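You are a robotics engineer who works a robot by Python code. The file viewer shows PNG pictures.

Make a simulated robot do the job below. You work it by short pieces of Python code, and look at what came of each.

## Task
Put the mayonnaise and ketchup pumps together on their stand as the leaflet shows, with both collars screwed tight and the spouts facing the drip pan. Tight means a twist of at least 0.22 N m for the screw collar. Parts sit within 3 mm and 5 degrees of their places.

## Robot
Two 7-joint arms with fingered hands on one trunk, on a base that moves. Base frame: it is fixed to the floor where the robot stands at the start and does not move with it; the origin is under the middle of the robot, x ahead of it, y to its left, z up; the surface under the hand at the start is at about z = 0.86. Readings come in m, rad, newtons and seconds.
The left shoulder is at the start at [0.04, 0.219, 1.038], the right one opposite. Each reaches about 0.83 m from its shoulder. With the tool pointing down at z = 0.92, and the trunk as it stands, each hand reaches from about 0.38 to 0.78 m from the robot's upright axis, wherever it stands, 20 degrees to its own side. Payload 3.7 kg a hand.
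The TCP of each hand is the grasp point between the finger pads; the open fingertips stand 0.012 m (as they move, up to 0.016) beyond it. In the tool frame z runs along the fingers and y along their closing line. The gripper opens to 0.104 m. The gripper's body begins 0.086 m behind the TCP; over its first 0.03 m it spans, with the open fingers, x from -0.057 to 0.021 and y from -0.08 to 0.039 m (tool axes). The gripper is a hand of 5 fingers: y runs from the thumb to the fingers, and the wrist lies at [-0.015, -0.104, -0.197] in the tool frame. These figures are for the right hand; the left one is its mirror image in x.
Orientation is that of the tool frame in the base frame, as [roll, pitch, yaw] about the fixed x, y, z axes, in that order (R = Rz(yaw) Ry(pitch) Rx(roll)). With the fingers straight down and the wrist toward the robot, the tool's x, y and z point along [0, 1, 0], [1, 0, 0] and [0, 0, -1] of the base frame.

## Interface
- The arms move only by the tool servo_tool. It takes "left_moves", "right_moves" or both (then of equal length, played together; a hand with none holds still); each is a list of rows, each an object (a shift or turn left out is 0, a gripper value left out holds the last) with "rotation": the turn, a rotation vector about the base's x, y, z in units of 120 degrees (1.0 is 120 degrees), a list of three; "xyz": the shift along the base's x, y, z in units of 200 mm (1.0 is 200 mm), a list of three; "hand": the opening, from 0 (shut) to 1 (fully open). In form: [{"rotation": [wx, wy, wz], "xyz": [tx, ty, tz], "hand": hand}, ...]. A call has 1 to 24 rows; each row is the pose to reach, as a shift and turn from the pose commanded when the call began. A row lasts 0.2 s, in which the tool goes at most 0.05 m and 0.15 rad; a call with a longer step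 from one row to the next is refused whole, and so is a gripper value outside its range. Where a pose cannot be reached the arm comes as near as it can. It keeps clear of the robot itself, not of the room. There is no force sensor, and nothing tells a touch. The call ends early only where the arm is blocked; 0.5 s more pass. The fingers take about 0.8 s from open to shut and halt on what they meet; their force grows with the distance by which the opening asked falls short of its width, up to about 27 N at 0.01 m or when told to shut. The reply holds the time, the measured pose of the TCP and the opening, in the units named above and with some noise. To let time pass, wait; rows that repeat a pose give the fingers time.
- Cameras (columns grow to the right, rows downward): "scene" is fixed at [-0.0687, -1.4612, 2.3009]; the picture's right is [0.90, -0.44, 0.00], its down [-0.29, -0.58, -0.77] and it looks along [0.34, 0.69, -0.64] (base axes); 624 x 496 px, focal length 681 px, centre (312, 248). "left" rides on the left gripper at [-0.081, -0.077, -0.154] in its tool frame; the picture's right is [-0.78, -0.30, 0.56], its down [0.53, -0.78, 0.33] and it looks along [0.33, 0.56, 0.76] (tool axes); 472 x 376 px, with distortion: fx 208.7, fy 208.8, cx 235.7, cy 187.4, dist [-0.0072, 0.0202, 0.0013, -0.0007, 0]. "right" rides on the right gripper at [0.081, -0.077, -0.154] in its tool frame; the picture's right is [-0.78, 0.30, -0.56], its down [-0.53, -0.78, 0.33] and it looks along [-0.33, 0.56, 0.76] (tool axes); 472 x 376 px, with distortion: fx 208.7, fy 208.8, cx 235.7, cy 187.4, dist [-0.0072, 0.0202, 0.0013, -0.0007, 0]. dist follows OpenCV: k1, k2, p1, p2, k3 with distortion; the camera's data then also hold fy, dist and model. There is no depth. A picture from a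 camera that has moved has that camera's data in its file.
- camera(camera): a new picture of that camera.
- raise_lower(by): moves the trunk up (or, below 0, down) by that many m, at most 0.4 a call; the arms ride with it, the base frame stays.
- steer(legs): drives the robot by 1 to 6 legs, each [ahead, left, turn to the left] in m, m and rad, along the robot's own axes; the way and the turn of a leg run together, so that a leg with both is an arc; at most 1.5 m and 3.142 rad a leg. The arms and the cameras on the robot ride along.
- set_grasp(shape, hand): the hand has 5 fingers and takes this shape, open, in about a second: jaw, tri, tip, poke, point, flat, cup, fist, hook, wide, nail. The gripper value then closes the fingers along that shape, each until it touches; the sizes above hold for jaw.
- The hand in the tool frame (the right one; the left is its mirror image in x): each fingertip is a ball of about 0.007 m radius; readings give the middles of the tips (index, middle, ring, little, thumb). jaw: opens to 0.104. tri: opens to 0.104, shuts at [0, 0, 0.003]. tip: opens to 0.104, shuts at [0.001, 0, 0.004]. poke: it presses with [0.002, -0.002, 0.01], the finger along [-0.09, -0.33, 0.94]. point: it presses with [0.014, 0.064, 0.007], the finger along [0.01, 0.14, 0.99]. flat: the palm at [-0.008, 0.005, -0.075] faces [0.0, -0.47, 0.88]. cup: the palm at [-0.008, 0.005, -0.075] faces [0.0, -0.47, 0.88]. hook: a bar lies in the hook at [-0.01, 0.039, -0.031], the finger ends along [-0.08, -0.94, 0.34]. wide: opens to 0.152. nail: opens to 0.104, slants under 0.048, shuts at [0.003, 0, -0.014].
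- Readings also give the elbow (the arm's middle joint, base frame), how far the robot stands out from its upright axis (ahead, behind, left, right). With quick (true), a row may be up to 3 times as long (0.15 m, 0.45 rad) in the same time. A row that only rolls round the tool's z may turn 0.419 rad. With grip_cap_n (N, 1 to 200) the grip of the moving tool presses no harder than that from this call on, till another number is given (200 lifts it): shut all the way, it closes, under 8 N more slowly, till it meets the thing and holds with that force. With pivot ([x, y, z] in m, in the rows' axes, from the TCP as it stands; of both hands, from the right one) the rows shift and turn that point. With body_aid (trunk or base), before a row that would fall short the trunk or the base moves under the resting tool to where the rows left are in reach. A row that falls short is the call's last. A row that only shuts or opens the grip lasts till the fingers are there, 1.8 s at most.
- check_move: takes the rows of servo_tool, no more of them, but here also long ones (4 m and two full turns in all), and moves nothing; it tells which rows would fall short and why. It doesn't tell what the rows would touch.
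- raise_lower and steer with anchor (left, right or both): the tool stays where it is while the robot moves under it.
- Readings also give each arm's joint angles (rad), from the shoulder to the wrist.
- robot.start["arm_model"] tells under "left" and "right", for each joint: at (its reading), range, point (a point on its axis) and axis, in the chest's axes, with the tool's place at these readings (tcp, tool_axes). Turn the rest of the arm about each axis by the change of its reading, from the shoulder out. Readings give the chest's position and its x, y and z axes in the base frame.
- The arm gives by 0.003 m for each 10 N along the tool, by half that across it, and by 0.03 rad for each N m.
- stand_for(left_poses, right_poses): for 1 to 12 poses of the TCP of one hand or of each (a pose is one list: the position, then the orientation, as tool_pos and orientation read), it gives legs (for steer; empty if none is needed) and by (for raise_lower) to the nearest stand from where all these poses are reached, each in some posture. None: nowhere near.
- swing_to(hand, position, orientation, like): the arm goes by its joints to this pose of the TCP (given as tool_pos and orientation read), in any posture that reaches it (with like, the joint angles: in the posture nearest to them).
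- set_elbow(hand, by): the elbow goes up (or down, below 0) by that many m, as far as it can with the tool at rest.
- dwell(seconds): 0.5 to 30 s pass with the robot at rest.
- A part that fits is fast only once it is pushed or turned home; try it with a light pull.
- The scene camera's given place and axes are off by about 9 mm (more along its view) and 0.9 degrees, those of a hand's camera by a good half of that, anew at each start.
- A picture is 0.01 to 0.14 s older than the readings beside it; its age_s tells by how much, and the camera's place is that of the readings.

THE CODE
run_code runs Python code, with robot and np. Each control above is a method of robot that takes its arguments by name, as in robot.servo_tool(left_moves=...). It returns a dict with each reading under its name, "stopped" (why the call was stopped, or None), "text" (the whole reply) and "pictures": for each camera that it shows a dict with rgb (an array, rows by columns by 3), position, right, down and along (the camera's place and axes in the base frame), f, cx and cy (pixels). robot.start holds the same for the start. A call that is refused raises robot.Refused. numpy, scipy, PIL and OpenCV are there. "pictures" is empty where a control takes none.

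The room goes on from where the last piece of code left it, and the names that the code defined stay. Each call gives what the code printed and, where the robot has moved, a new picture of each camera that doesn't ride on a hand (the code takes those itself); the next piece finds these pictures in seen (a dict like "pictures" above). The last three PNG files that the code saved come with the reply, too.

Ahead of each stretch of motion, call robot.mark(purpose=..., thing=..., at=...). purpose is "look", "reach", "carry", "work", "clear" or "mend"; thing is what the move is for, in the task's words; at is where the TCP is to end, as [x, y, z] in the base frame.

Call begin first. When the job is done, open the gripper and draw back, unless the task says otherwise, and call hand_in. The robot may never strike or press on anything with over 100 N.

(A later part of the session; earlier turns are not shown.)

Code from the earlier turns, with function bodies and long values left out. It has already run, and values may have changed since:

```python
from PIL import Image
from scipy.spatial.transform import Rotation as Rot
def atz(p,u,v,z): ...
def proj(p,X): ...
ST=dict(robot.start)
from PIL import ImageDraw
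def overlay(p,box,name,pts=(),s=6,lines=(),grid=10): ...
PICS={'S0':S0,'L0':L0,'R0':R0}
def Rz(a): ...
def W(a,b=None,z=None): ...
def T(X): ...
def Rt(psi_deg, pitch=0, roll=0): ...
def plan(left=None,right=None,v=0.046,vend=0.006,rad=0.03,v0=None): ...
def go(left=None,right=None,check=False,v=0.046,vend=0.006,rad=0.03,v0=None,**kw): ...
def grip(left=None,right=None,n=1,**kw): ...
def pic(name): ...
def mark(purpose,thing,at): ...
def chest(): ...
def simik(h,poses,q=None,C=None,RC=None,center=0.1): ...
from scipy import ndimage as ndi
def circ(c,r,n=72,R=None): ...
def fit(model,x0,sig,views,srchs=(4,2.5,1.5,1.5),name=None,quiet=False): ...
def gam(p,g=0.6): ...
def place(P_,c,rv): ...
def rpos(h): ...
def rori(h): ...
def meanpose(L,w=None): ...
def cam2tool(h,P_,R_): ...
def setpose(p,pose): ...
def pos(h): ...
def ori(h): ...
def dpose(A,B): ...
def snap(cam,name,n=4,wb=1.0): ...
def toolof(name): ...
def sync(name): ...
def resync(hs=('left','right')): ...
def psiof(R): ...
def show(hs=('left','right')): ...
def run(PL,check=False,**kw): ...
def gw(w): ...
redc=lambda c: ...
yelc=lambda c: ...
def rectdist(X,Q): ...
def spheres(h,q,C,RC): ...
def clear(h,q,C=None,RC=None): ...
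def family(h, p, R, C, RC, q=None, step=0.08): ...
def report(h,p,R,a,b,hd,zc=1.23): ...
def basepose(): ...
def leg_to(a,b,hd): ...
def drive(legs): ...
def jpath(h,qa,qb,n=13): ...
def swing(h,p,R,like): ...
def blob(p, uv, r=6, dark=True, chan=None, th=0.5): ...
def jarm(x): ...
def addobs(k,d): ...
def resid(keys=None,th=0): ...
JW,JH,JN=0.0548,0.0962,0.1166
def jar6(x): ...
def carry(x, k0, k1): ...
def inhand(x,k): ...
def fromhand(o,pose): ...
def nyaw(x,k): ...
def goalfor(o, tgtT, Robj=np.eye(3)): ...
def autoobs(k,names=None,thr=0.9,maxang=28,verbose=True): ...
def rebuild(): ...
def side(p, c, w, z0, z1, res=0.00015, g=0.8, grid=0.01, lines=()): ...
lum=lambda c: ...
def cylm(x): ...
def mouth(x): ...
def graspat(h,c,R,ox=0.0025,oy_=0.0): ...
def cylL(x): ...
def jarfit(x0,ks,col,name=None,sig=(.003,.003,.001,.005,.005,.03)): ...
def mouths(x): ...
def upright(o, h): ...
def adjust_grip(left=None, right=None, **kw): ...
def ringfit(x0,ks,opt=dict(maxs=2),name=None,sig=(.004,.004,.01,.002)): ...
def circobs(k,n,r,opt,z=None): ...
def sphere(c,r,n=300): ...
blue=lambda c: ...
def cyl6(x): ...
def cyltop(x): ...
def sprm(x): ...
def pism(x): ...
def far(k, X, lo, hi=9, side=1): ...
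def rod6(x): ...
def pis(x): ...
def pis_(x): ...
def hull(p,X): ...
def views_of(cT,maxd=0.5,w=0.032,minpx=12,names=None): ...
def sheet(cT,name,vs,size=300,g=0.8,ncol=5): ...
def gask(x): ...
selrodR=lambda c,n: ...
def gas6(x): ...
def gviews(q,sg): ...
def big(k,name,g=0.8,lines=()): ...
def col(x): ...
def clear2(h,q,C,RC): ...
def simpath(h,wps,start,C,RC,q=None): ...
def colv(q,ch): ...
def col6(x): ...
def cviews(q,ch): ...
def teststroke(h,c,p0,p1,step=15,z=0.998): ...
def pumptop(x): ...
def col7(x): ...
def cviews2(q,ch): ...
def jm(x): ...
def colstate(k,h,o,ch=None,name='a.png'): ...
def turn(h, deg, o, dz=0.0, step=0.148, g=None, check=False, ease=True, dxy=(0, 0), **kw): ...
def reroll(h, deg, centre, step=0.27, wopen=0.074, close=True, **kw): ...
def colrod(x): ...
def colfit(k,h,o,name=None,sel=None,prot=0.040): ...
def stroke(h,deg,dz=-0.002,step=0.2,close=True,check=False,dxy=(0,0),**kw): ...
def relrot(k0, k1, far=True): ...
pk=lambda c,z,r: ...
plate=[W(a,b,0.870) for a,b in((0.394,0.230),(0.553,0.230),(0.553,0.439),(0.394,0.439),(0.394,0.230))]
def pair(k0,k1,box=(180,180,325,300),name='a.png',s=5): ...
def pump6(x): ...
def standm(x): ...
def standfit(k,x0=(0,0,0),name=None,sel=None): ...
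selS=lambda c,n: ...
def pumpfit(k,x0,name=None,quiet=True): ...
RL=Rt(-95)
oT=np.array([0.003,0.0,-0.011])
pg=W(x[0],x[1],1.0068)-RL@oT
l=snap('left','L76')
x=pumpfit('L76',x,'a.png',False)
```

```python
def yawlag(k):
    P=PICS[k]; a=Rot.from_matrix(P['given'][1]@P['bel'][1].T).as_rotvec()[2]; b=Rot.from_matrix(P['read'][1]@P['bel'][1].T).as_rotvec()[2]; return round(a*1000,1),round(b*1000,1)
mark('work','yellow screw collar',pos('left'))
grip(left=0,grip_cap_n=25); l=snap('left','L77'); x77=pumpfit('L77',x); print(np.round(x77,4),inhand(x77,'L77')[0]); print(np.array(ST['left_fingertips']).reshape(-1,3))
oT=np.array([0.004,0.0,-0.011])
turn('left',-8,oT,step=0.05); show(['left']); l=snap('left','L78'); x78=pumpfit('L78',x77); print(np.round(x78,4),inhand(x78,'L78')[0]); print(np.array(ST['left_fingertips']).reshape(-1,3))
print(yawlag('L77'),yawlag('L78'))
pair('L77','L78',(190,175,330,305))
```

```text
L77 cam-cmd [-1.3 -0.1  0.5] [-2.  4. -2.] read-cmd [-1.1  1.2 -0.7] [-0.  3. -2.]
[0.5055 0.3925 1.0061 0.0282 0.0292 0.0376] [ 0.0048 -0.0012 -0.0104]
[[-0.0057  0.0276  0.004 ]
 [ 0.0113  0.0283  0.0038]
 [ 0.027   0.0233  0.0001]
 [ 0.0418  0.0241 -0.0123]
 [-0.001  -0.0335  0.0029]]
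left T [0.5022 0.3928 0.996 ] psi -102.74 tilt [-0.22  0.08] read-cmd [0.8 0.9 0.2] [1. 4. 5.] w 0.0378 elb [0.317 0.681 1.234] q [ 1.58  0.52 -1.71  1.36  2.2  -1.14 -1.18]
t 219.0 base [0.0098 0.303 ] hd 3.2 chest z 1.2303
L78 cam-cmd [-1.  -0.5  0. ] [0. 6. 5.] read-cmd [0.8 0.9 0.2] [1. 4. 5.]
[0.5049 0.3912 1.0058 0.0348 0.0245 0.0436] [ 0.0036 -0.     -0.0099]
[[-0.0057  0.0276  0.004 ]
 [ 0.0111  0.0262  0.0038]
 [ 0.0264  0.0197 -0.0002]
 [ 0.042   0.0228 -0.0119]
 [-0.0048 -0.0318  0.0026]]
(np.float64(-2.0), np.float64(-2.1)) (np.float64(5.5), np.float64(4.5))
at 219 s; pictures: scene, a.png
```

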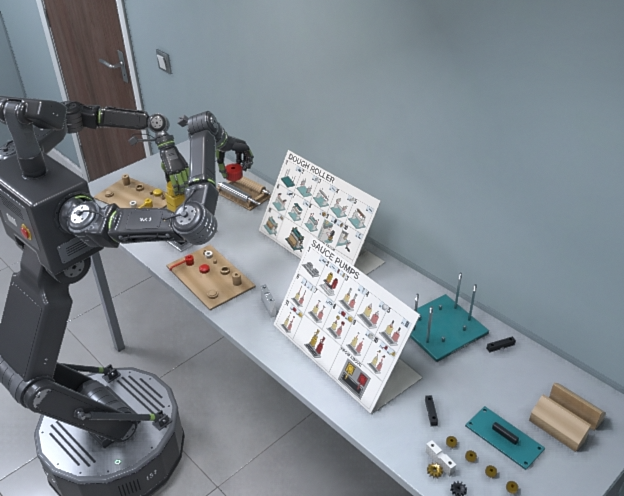

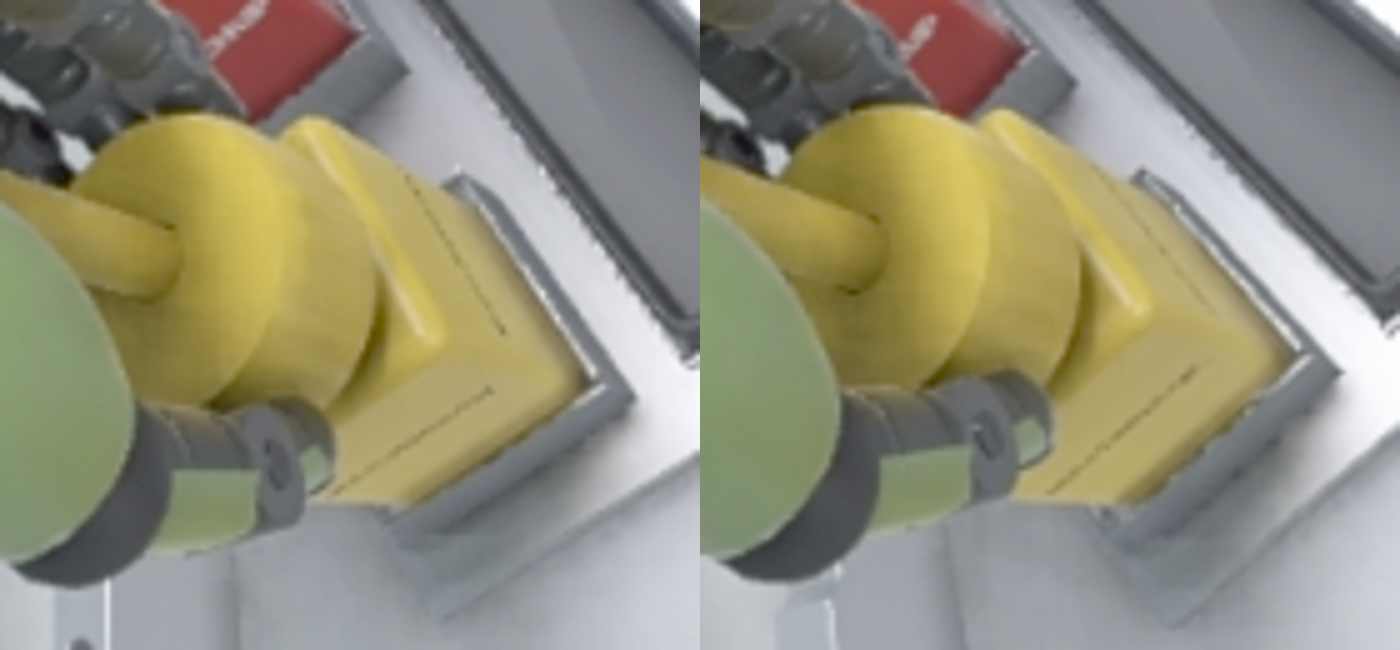

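```python
def unwrap(k,x,half=50,r=0.0262):
    q=pic(k); c=T(q['position'])[:2]-x[:2]; a0=np.round(np.rad2deg(np.arctan2(c[1],c[0])))
    A=np.arange(a0-half,a0+half+0.01,0.25); Z=np.arange(-0.004,-0.027,-0.0005)
    P_=np.array([[W(x[0]+r*np.cos(np.deg2rad(a)),x[1]+r*np.sin(np.deg2rad(a)),x[2]+z) for a in A] for z in Z])
    uv=proj(q,P_.reshape(-1,3)); im=q['rgb'].astype(float)[...,:2].mean(-1)
    g=ndi.map_coordinates(im,[uv[:,1],uv[:,0]],order=3).reshape(len(Z),len(A))
    g=g/ndi.gaussian_filter1d(g,24,axis=1)-1
    return A,g
import matplotlib; matplotlib.use('Agg'); import matplotlib.pyplot as plt
fig,ax=plt.subplots(5,1,figsize=(12,10))
for i,(k,xx) in enumerate((('L75',np.array([0.5044,0.3911,1.0066])),('L76',x),('L77',x77),('L78',x78))):
    A,g=unwrap(k,xx); ax[i].imshow(g,extent=(A[0],A[-1],-27,-4),aspect='auto',cmap='gray',vmin=-0.03,vmax=0.03); ax[i].set_xlim(50,190); ax[4].plot(A,g.mean(0),label=k)
ax[4].legend(); ax[4].set_xlim(50,190); ax[4].set_ylim(-0.03,0.03); plt.savefig('a.png',dpi=90); plt.close()
```

```text
Traceback (most recent call last):
  File "code153", line 9, in <module>
    import matplotlib; matplotlib.use('Agg'); import matplotlib.pyplot as plt
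    ^^^^^^^^^^^^^^^^^
ModuleNotFoundError: No module named 'matplotlib'
at 219 s; pictures: none, as the robot has not moved
```

```python
def ribs(items,name='a.png',lo=50,hi=190,gain=3500):
    Wd=1400; im=Image.new('RGB',(Wd,150*len(items)),(0,0,60)); d=ImageDraw.Draw(im); out=[]
    for i,(k,xx) in enumerate(items):
        A,g=unwrap(k,xx); A=A+360*np.round(((lo+hi)/2-A.mean())/360); X=(A-lo)/(hi-lo)*Wd
        t=Image.fromarray(np.clip(128+g*gain,0,255).astype(np.uint8)).resize((int(X[-1]-X[0]),80),Image.BICUBIC); im.paste(t,(int(X[0]),150*i))
        m=g[4:-4].mean(0); d.line([(float(a),150*i+115-float(np.clip(v*1500,-34,34))) for a,v in zip(X,m)],fill=(255,255,0)); d.text((2,150*i+2),k,fill=(255,0,255)); out.append((A,m))
    for a in range(int(lo),int(hi),10): xx=(a-lo)/(hi-lo)*Wd; d.line([(xx,im.height-8),(xx,im.height)],fill=(255,255,255)); d.text((xx+2,im.height-12),str(a),fill=(255,255,255))
    im.save(name); return out
o=ribs((('L74',np.array([0.4922,0.4029,1.0086])),('L75',np.array([0.5044,0.3911,1.0066])),('L76',x),('L77',x77),('L78',x78)))
```

```text
at 219 s; pictures: a.png
```

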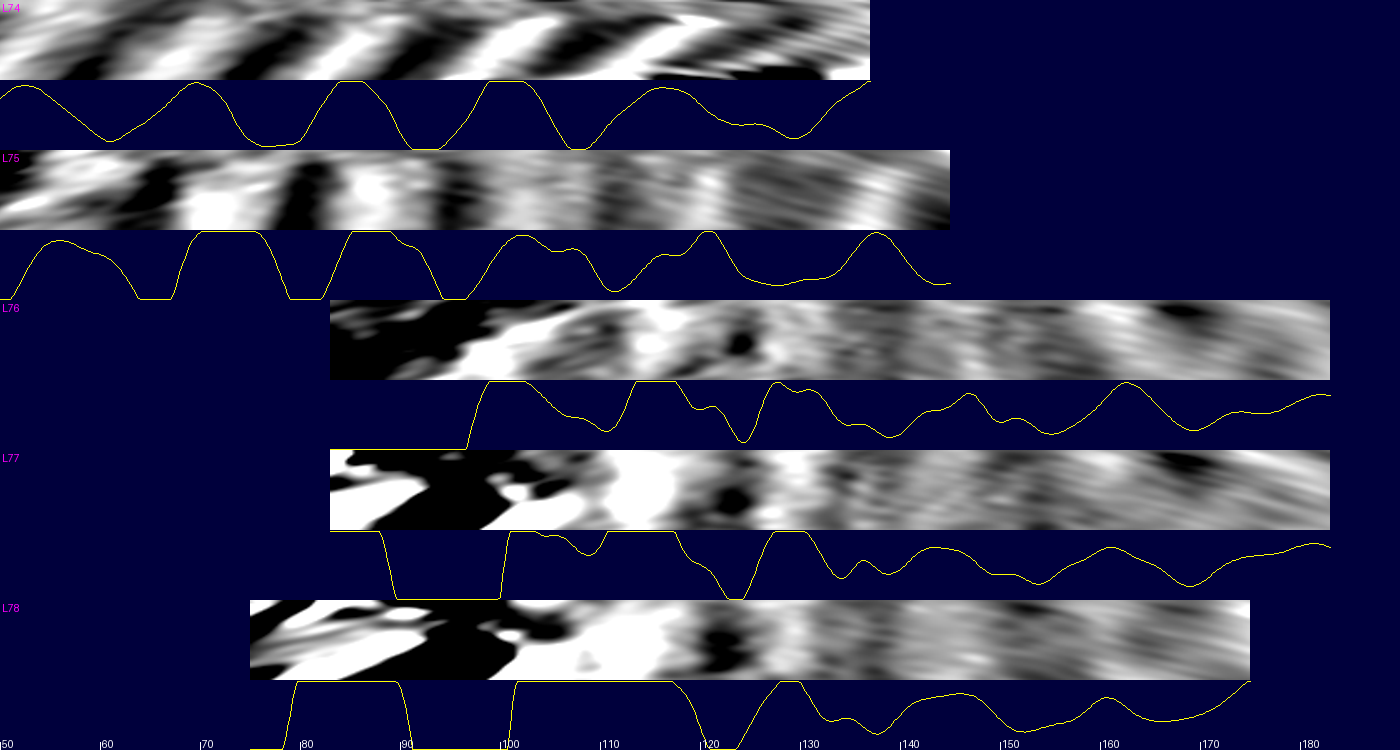

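```python
turn('left',-7,oT,step=0.05); show(['left']); l=snap('left','L79'); x79=pumpfit('L79',x78); print(np.round(x79,4),inhand(x79,'L79')[0]); print(np.array(ST['left_fingertips']).reshape(-1,3))
print(yawlag('L77'),yawlag('L78'),yawlag('L79'))
o=ribs((('L77',x77),('L78',x78),('L79',x79)),'b.png')
overlay(gam(l,0.7),(170,130,380,320),'a.png',s=5,lines=[plate],grid=20)
```

```text
left T [0.5008 0.3936 0.9952] psi -109.10 tilt [ 0.08 -0.3 ] read-cmd [-0.8  1.2 -0.6] [-5. -1. 16.] w 0.0379 elb [0.32  0.675 1.224] q [ 1.56  0.49 -1.68  1.3   2.22 -1.23 -1.3 ]
t 219.9 base [0.0098 0.303 ] hd 3.2 chest z 1.2303
L79 cam-cmd [-0.3 -2.2 -0.9] [-5.  2. 17.] read-cmd [-0.8  1.2 -0.6] [-5. -1. 16.]
[0.5041 0.3913 1.006  0.0325 0.0217 0.0264] [ 0.003  -0.0002 -0.0107]
[[-0.0057  0.0276  0.004 ]
 [ 0.0133  0.0268  0.0039]
 [ 0.0264  0.0197 -0.0002]
 [ 0.042   0.0228 -0.0119]
 [-0.0048 -0.0318  0.0026]]
(np.float64(-2.0), np.float64(-2.1)) (np.float64(5.5), np.float64(4.5)) (np.float64(17.4), np.float64(15.7))
at 220 s; pictures: scene, b.png, a.png
```

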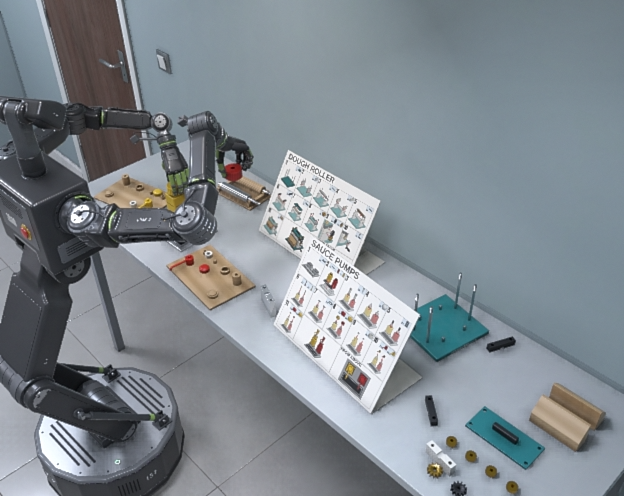

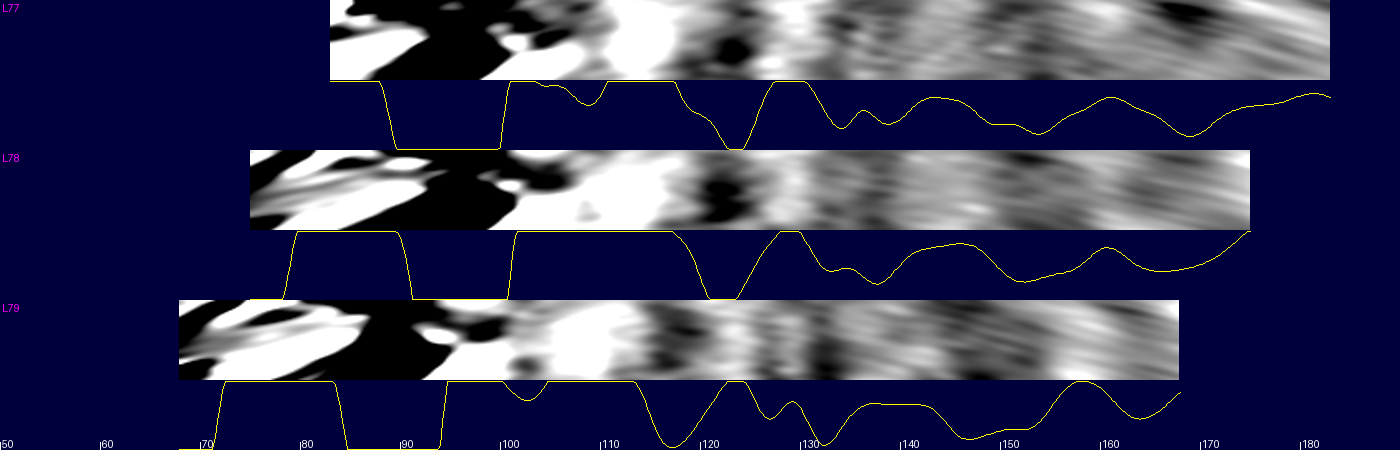

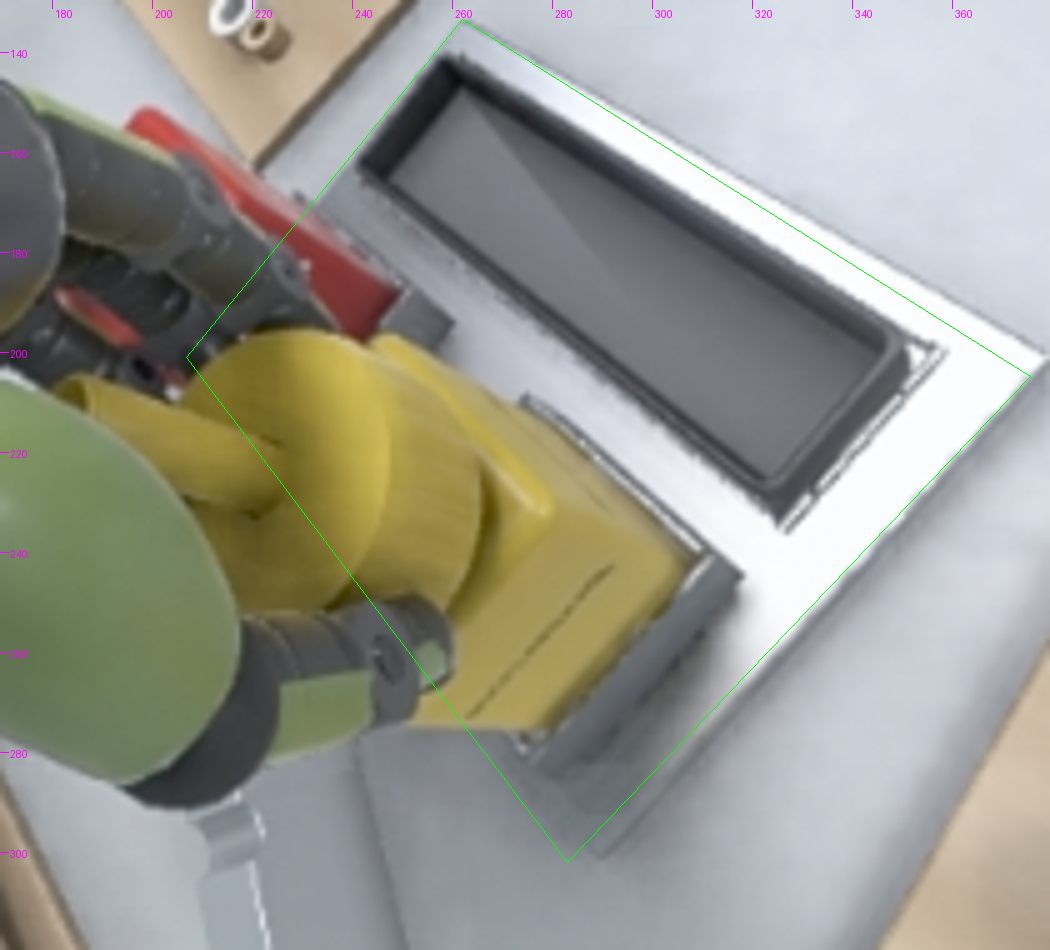

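```python
mark('clear','yellow screw collar',pos('left')+[0,0,0.1])
grip(left=gw(0.072)); show(['left']); l=snap('left','L80'); x80=pumpfit('L80',x79); print(np.round(x80,4)); print(yawlag('L79'),yawlag('L80')); relrot('L79','L80')
o=ribs((('L77',x77),('L79',x79),('L80',x80)),'b.png')
vy=views_of((0.4242,0.5707,0.878),0.33,w=0.022); vr=views_of((0.4429,0.1395,0.878),0.33,w=0.022)
sheet(None,'a.png',sorted(vy,key=lambda a:-a[3])[:10]+sorted(vr,key=lambda a:-a[3])[:10])
```

```text
left T [0.5004 0.392  0.9952] psi -109.79 tilt [-0.09 -0.43] read-cmd [-1.2 -0.4 -0.6] [-7.  2.  4.] w 0.0735 elb [0.323 0.671 1.226] q [ 1.56  0.49 -1.68  1.3   2.22 -1.23 -1.31]
t 221.2 base [0.0098 0.303 ] hd 3.1 chest z 1.2302
L80 cam-cmd [ 0.2 -0.5 -0.6] [-5.  0.  2.] read-cmd [-1.2 -0.4 -0.6] [-7.  2.  4.]
[0.5033 0.3926 1.0082 0.0251 0.0178 0.0483]
(np.float64(17.4), np.float64(15.7)) (np.float64(2.4), np.float64(3.7))
L79 L80 71 shift mm [ 0.69 -0.83 -0.77] rot mrad [  1.14   0.45 -13.55] med 0.105
at 221 s; pictures: scene, b.png, a.png
```

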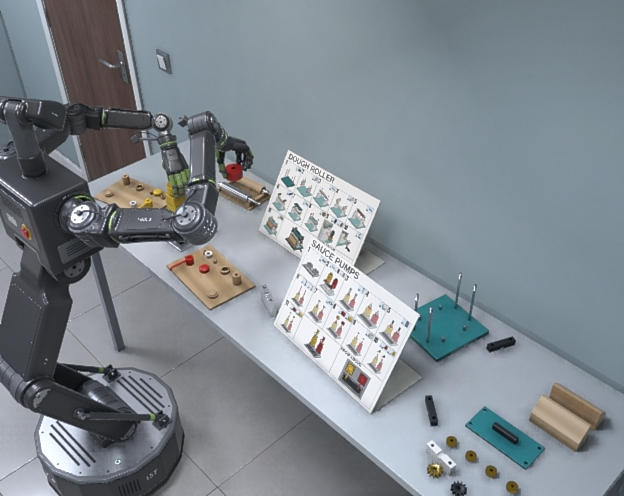

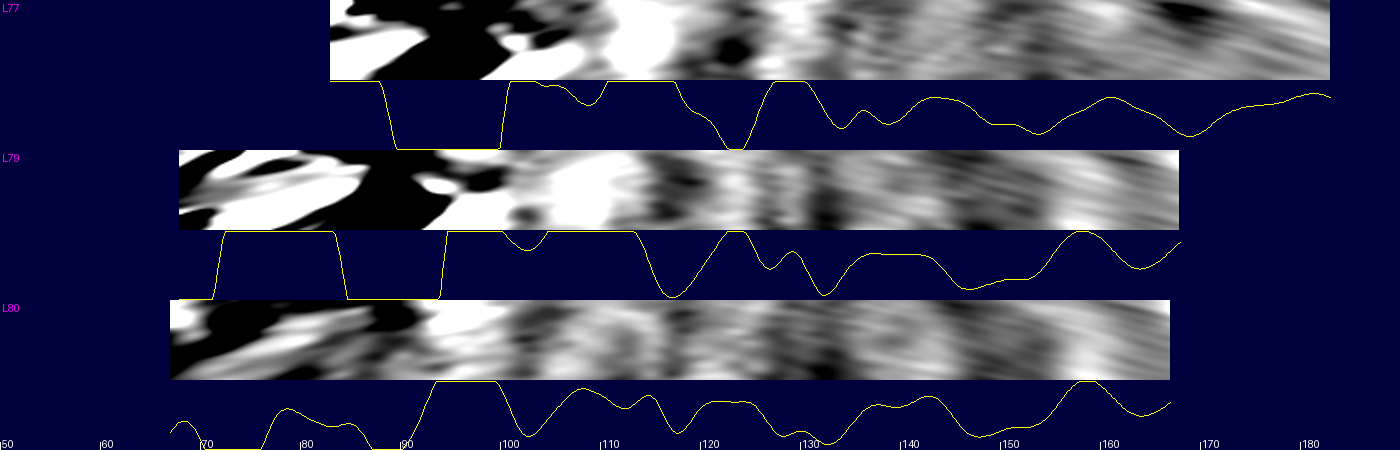

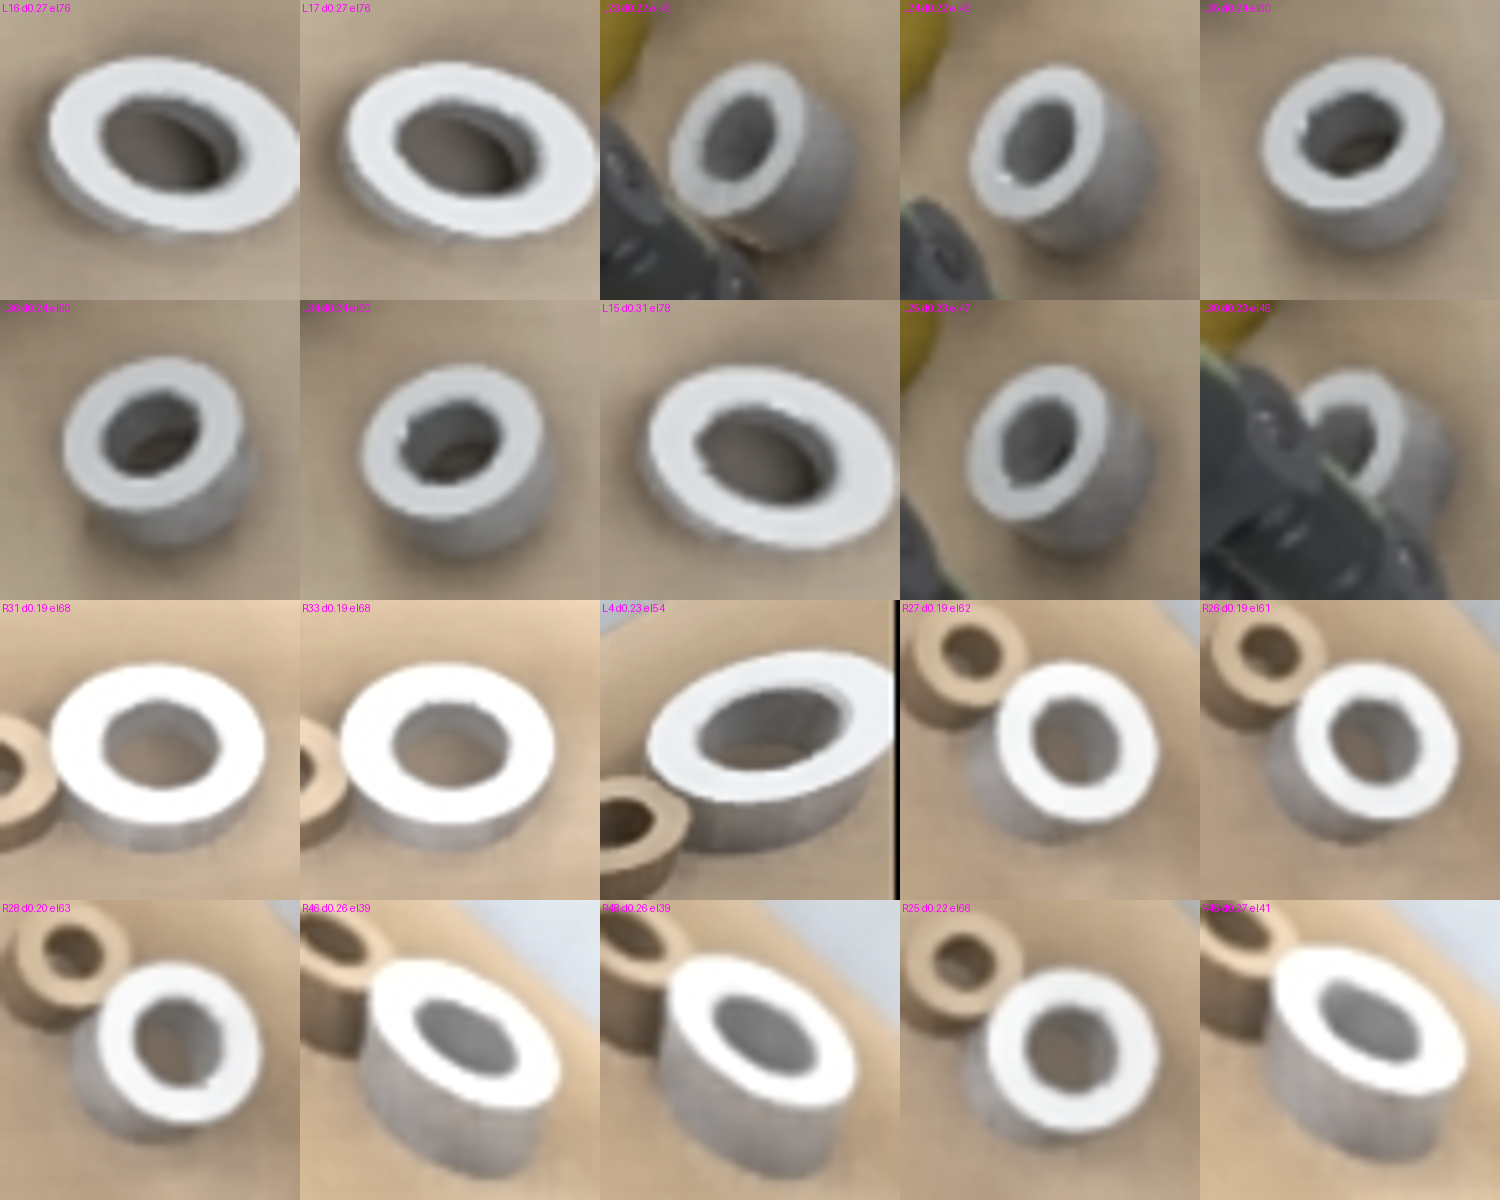

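```python
teststroke('right',(0.506,0.283),20,-215)
oCR=(np.array([-0.0032,-0.0003,-0.0087]),None)
RL=Rt(-35); RR=Rt(20)
pl=pos('left'); tl=graspat('left',W(0.4242,0.5707,0.905),RL,0.0025,0.0)
L=[(pl+[0,0,0.105],None),(W(0.46,0.51,1.09),Rt(-80),gw(0.05)),(tl+[0,0,0.06],Rt(-45),gw(0.04)),(tl,RL)]
tr=W(0.506,0.283,1.119)-RR@np.array([oCR[0][0],oCR[0][1],0])
pr=pos('right')
Rr=[(pr*0.5+tr*0.5+[0,0,0.02],Rt(14)),(tr+[0,0,0.03],RR),(tr,RR)]
PL=plan(left=L,right=Rr,v=0.044,vend=0.007,v0=0.01)
def gaps(PL):
    C,RC=chest(); n=len(next(iter(PL.values())))
    Q={h:(simik(h,PL[h],center=0.0) if h in PL else [(np.array(ST[h+'_joint angles']),True)]*n) for h in ('left','right')}; out=[]
    for (a,oa),(b,ob) in zip(Q['left'],Q['right']):
        Xa,ra,_=spheres('left',a,C,RC); Xb,rb,_=spheres('right',b,C,RC)
        out.append(round(float((np.linalg.norm(Xa[:,None]-Xb[None],axis=2)-ra[:,None]-rb[None]).min()),3))
    return out
print(gaps(PL)); ok=run(PL,check=True)['ok']
```

```text
right [20, 20, 5, -10, -25, -40, -55, -70, -85, -100, -115, -130, -145, -160, -175, -190, -205] every row is in reach
[0.296, 0.269, 0.238, 0.237, 0.242, 0.248, 0.254, 0.254, 0.249, 0.247, 0.25, 0.251, 0.25, 0.252, 0.253]
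15 rows: in reach
at 221 s; pictures: scene
```

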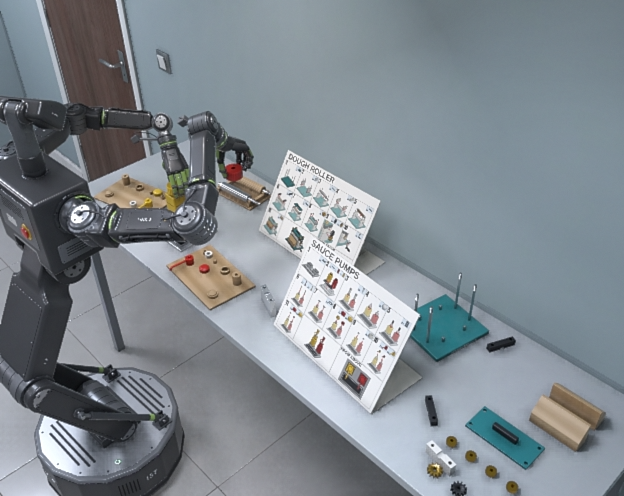

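```python
mark('carry','red screw collar',W(0.506,0.283,1.01))
run(PL); show()
p=snap('right','R81'); l=snap('left','L81')
overlay(gam(p,0.7),(60,130,290,300),'a.png',s=5); big('L81','b.png')
```

```text
left T [0.4225 0.5708 0.9048] psi -34.90 tilt [-0.04 -0.11] read-cmd [-0.3  2.2 -0.2] [-2.  1.  2.] w 0.0391 elb [0.145 0.826 1.221] q [ 1.58  1.23 -2.04  2.06  1.09 -0.54  0.39]
right T [0.5059 0.2899 1.1176] psi 19.81 tilt [-0.1  -0.34] read-cmd [ 0.8  3.8 -1.4] [-6.  2. -3.] w 0.0444 elb [ 0.34  -0.046  1.305] q [ 1.84  0.55 -1.61  1.9  -1.89  1.29 -2.01]
t 225.3 base [0.0098 0.303 ] hd 3.1 chest z 1.2305
R81 cam-cmd [2.5 3.5 0.6] [-2.  1. -4.] read-cmd [ 0.8  3.8 -1.4] [-6.  2. -3.]
L81 cam-cmd [-0.7 -0.4 -0. ] [-3. -0.  2.] read-cmd [-0.3  2.2 -0.2] [-2.  1.  2.]
at 225 s; pictures: scene, a.png, b.png
```

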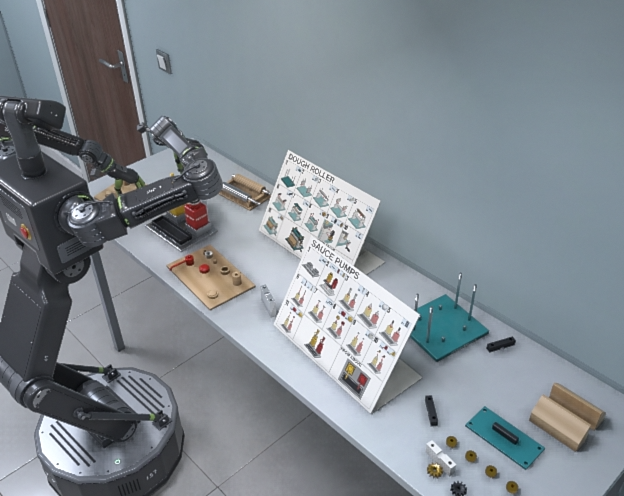

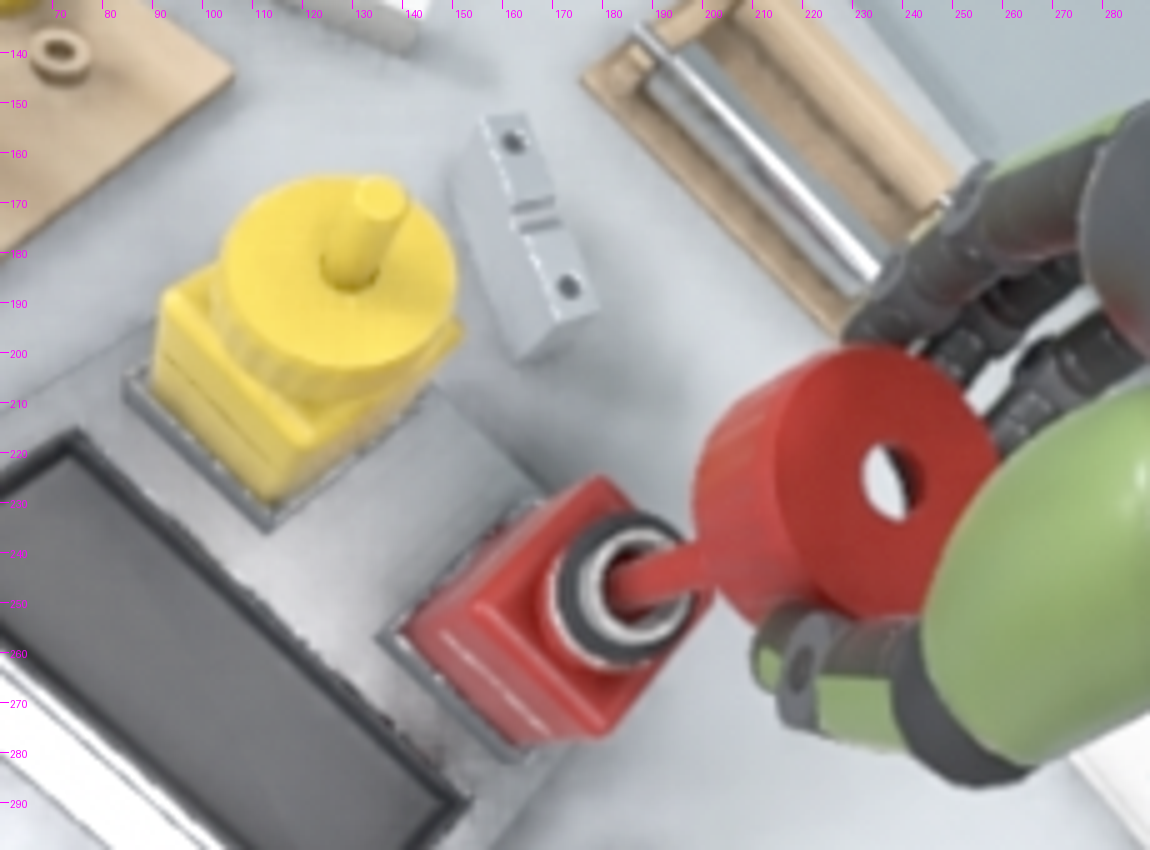

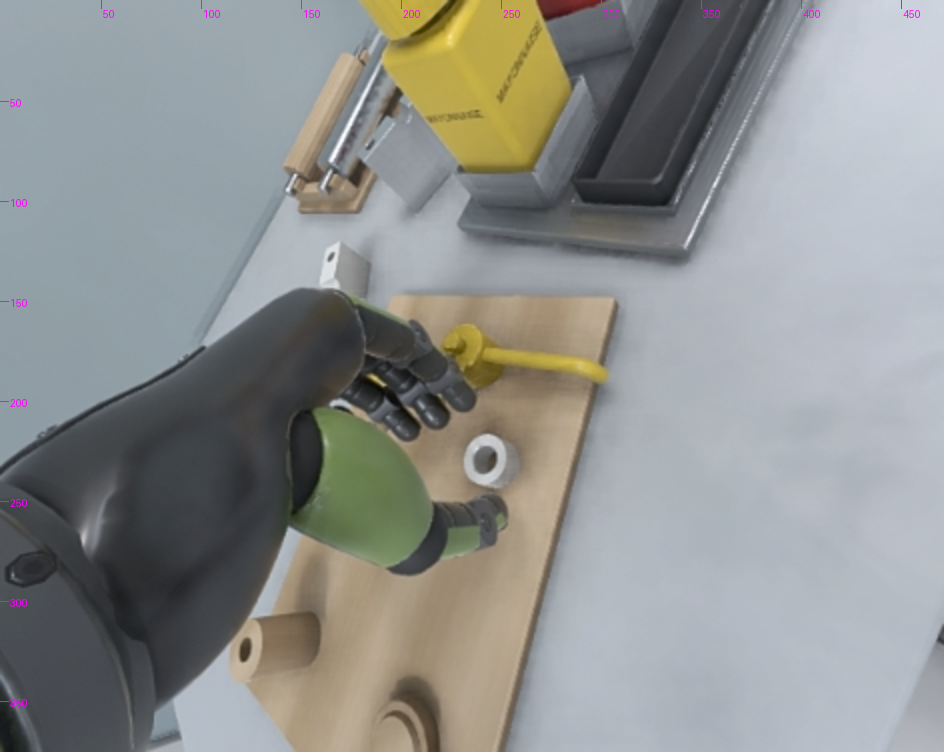

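```python
p=pic('R81'); l=pic('L81')
c0=T(atz(p,186.5,247,1.002)); print(c0)
xp=fit(pumptop,[c0[0],c0[1],c0[0],c0[1],1.0535,c0[0],c0[1],0],[.003,.003,.003,.003,.0007,.003,.003,.0005],
  [(p,'g',dict(maxs=3,minG=5,chan=lum,pol=-1,hm=False,sel=lambda c,n:c[0]<197 and not(c[0]>192 and 236<c[1]<250))),
   (p,'rod',dict(maxs=3,minG=4,chan=redc,pol=1,hm=False,sel=lambda c,n:185<c[0]<198)),
   (p,'bore',dict(maxs=2,minG=5,chan=lum,pol=-1,hm=False,sel=lambda c,n:n[0]<0.3))],name='a.png')
xj=fit(jm,[c0[0],c0[1],0.991-JN,0,0,0.026,0.018,1.012],[.003,.003,.0005,.003,.003,.02,.003,.005],[(p,'top',dict(chan=redc,pol=1,maxs=4,hm=False,sel=lambda c,n:c[0]<186 or c[1]>253))],srchs=(4,3,2,1.5),name='b.png')
x0=fromhand((oCR[0],np.diag([1,-1,-1.])),toolof('R81'))
for k in ('R57','R81'):
    q=pic(k); P_,R_=toolof(k); x0=np.r_[T(P_+R_@oCR[0]),0,0]
    xa=fit(col7,np.r_[x0[:5],0.0064,0.026,0.0285],[.002,.002,.0005,.03,.03,.0002,.0002,.0002],cviews2(q,redc),quiet=True)
    o=inhand(np.r_[xa[:5],0],k); print(k,o[0],np.rad2deg(o[1][:2,2]),xa[5:])
def ringm(x):
    f=lambda P_:place(P_,W(x[:3]),[x[3],x[4],0])
    return {'out':f(np.r_[circ([0,0,0],x[5]),circ([0,0,-x[7]],x[5])]),'top':f(circ([0,0,0],x[5])),'hole':f(circ([0,0,0],x[6]))}
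V=[]
for k in ('L81','L35','L36','L23','L25','L41','L16'):
    q=pic(k); V+=[(q,'out',dict(maxs=2.5,minG=4,chan=blue,pol=1)),(q,'hole',dict(maxs=2,minG=5,chan=lum,pol=-1))]
xr_=fit(ringm,[0.4242,0.5707,0.884,0,0,0.012,0.0065,0.016],[.003,.003,.002,.002,.002,.001,.001,.002],V,name='c.png')
```

```text
[0.5052 0.2825 1.002 ]
fit [ 0.5069  0.2823  0.506   0.2834  1.0535  0.5065  0.282  -0.    ] 
 +- [0.0002 0.0002 0.0025 0.0012 0.0007 0.0003 0.0002 0.0005]
   [('R81', 'g', 62, 0.17), ('R81', 'rod', 28, 0.14), ('R81', 'bore', 32, 0.06)]
fit [ 0.5065  0.2811  0.8745  0.0027 -0.0001  0.0165  0.0156  1.013 ] 
 +- [0.0003 0.0003 0.0005 0.0027 0.0028 0.0073 0.0017 0.0035]
   [('R81', 'top', 140, 0.16)]
R57 [-0.0031 -0.0002 -0.0085] [-0.7413 -0.2462] [0.0062 0.0259 0.0285]
R81 [-0.0028  0.     -0.0086] [-1.2806  0.2519] [0.0065 0.0259 0.0285]
fit [ 0.4245  0.5697  0.8828 -0.0005 -0.0005  0.0121  0.0069  0.014 ] 
 +- [0.0001 0.0001 0.0002 0.002  0.002  0.0001 0.0001 0.0002]
   [('L81', 'out', 86, 0.72), ('L81', 'hole', 41, 0.6), ('L35', 'out', 79, 0.55), ('L35', 'hole', 41, 0.53), ('L36', 'out', 80, 0.32), ('L36', 'hole', 40, 0.35), ('L23', 'out', 69, 0.22), ('L23', 'hole', 36, 0.41), ('L25', 'out', 75, 0.11), ('L25', 'hole', 35, 0.29), ('L41', 'out', 73, 0.48), ('L41', 'hole', 32, 0.56), ('L16', 'out', 111, 0.4), ('L16', 'hole', 61, 0.08)]
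at 225 s; pictures: a.png, b.png, c.png
```

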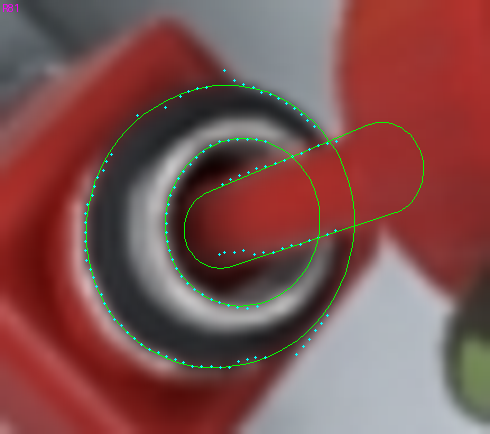

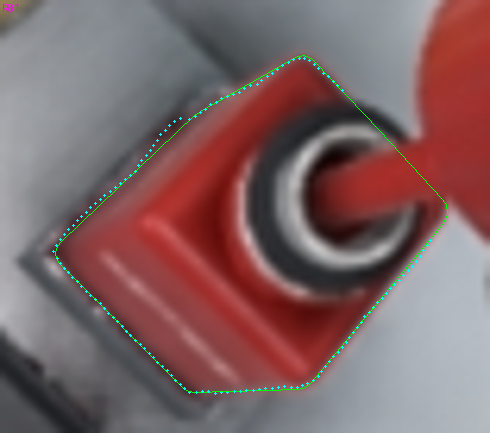

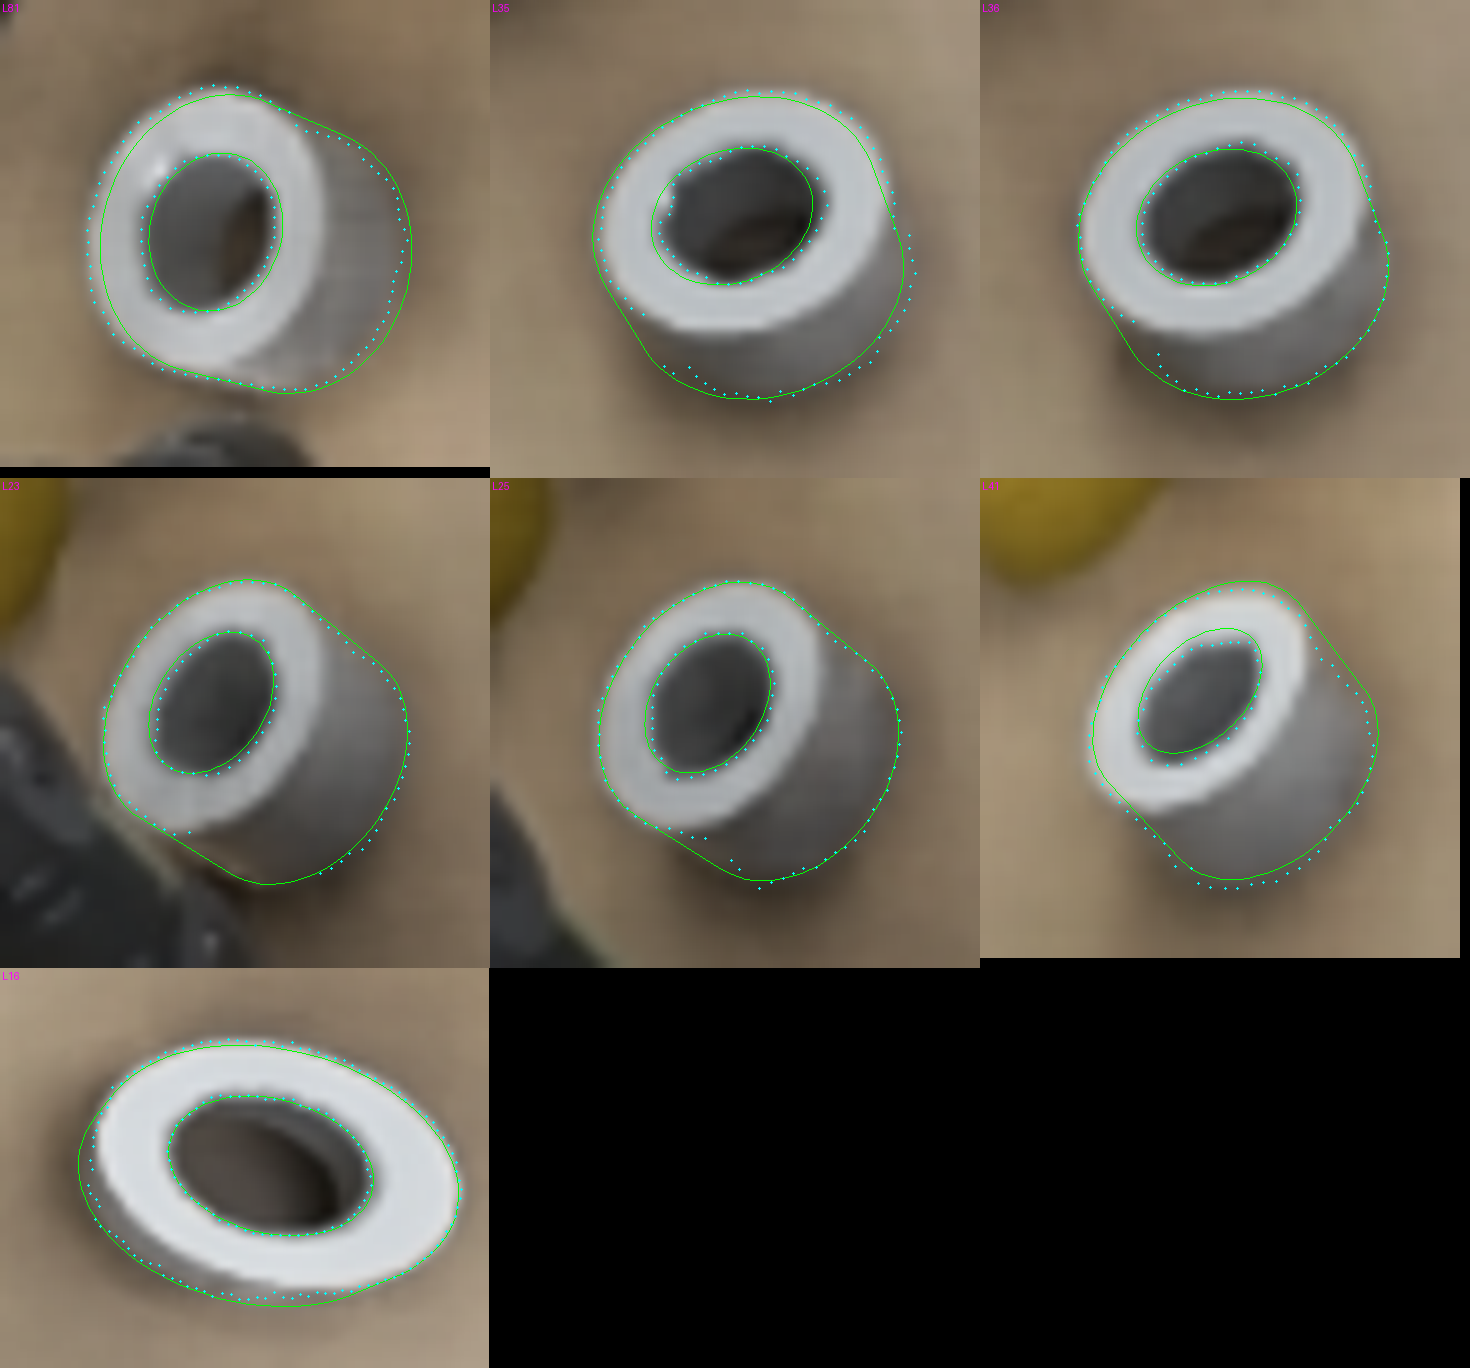

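```python
sync('R81'); sync('L81')
xr1=fit(ringm,xr_,[.003,.003,.0003,.002,.002,.0002,.0002,.0003],[(l,'out',dict(maxs=2.5,minG=4,chan=blue,pol=1)),(l,'hole',dict(maxs=2,minG=5,chan=lum,pol=-1))])
oCR=(np.array([-0.003,-0.0002,-0.0087]),None)
RR=Rt(20); tr=W(0.5067,0.2825,1.061)-RR@oCR[0]
RL=Rt(-35); tl=graspat('left',W(xr1[0],xr1[1],0.8822),RL,0.003,0.0)
go(right=[(tr+[0,0,0.035],RR),(tr,RR)],left=[(tl+[0,0,0.015],RL),(tl,RL,gw(0.034))],v=0.018,vend=0.004,v0=0.008,rad=0.012); show()
p=snap('right','R82'); l=snap('left','L82')
P_,R_=toolof('R82'); ch_=P_+R_@oCR[0]; print('hole',T(ch_))
xq=fit(pumptop,xp,[.003,.003,.003,.003,.0003,.003,.003,.0005],[(p,'g',dict(maxs=3,minG=5,chan=lum,pol=-1,hm=False,sel=lambda c,n:c[0]<204 and n[0]<0))])
overlay(gam(p,0.6),(160,190,270,280),'a.png',s=10,lines=[circ(ch_,0.0065),circ(W(0.5067+xq[0]-xp[0],0.2825+xq[1]-xp[1],1.0535),0.0055)])
xr2=fit(ringm,xr1,[.003,.003,.0003,.002,.002,.0002,.0002,.0003],[(l,'out',dict(maxs=2.5,minG=4,chan=blue,pol=1)),(l,'hole',dict(maxs=2,minG=5,chan=lum,pol=-1))]); print(inhand(np.r_[xr2[:3],0,0,0],'L82')[0])
```

```text
fit [ 0.4255  0.5701  0.8828 -0.0005 -0.0008  0.0123  0.0069  0.0139] 
 +- [0.0002 0.0001 0.0003 0.002  0.002  0.0001 0.0001 0.0003]
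   [('L81', 'out', 86, 0.2), ('L81', 'hole', 41, 0.22)]
left T [0.4233 0.5681 0.8821] psi -34.90 tilt [-0.09 -0.07] read-cmd [-0.5  0.5 -0.1] [-1.  2.  2.] w 0.0341 elb [0.158 0.82  1.212] q [ 1.51  1.2  -2.04  2.02  1.02 -0.5   0.44]
right T [0.5053 0.2875 1.0534] psi 20.04 tilt [ 0.09 -0.15] read-cmd [-0.6  2.1  1.1] [-3. -2.  1.] w 0.0444 elb [ 0.345 -0.051  1.269] q [ 1.72  0.56 -1.68  1.94 -2.06  1.22 -1.94]
t 227.0 base [0.0098 0.303 ] hd 3.1 chest z 1.2305
R82 cam-cmd [-0.4  0.3  1.5] [ 0. -1.  0.] read-cmd [-0.6  2.1  1.1] [-3. -2.  1.]
L82 cam-cmd [-0.  -0.7  0.9] [-1.  1.  2.] read-cmd [-0.5  0.5 -0.1] [-1.  2.  2.]
hole [0.5064 0.2833 1.0619]
fit [ 0.5075  0.2831  0.506   0.2834  1.0535  0.5065  0.282  -0.    ] 
 +- [0.0002 0.0002 0.003  0.003  0.0003 0.003  0.003  0.0005]
   [('R82', 'g', 47, 0.13)]
fit [ 0.424   0.5704  0.8828 -0.0005 -0.0009  0.0123  0.0071  0.0138] 
 +- [0.0002 0.0001 0.0003 0.002  0.002  0.0001 0.0001 0.0003]
   [('L82', 'out', 59, 0.22), ('L82', 'hole', 45, 0.16)]
[ 0.0025 -0.0014 -0.0004]
at 227 s; pictures: scene, a.png
```

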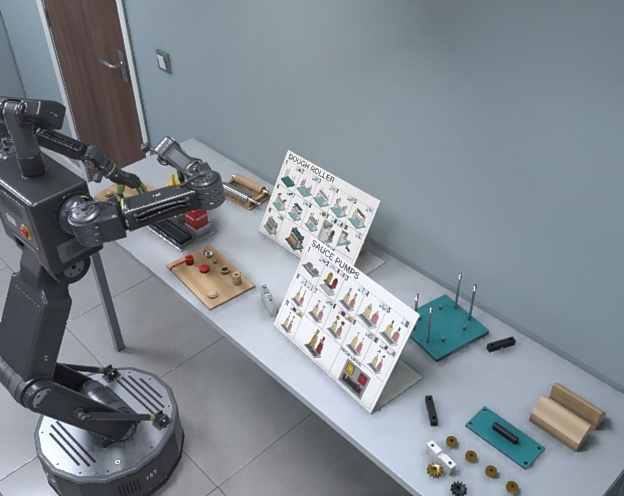

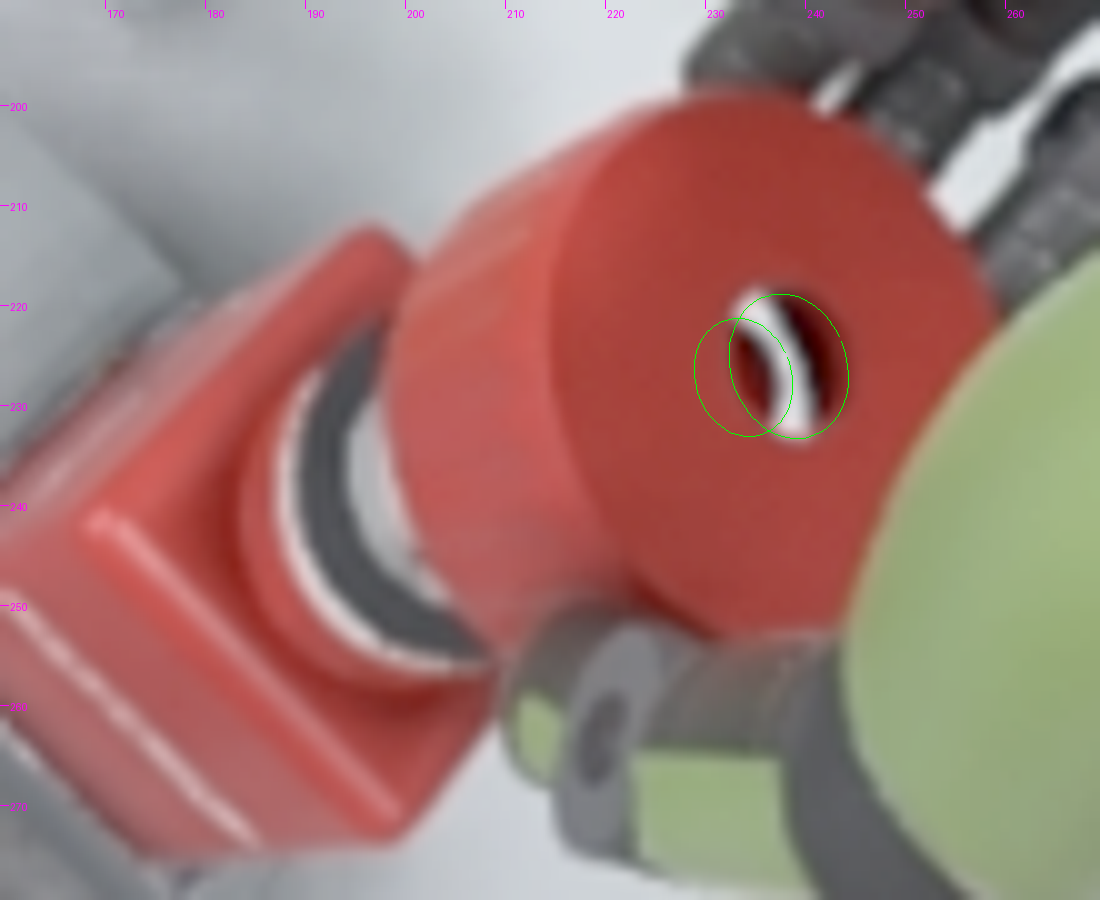

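```python
xq2=fit(pumptop,np.r_[xq[:2],0.506,0.284,1.0533,xq[5:]],[.003,.003,.002,.002,.0005,.003,.003,.0005],[(p,'rtop',dict(maxs=2.5,minG=4,chan=lum,pol=-1,hm=False,sel=lambda c,n:n[0]>0.3 and 222<c[1]<230.5))],name='a.png')
```

```text
fit [ 0.5075  0.2831  0.5064  0.2839  1.0533  0.5065  0.282  -0.    ] 
 +- [0.003  0.003  0.0005 0.0005 0.0005 0.003  0.003  0.0005]
   [('R82', 'rtop', 9, 0.07)]
at 227 s; pictures: a.png
```

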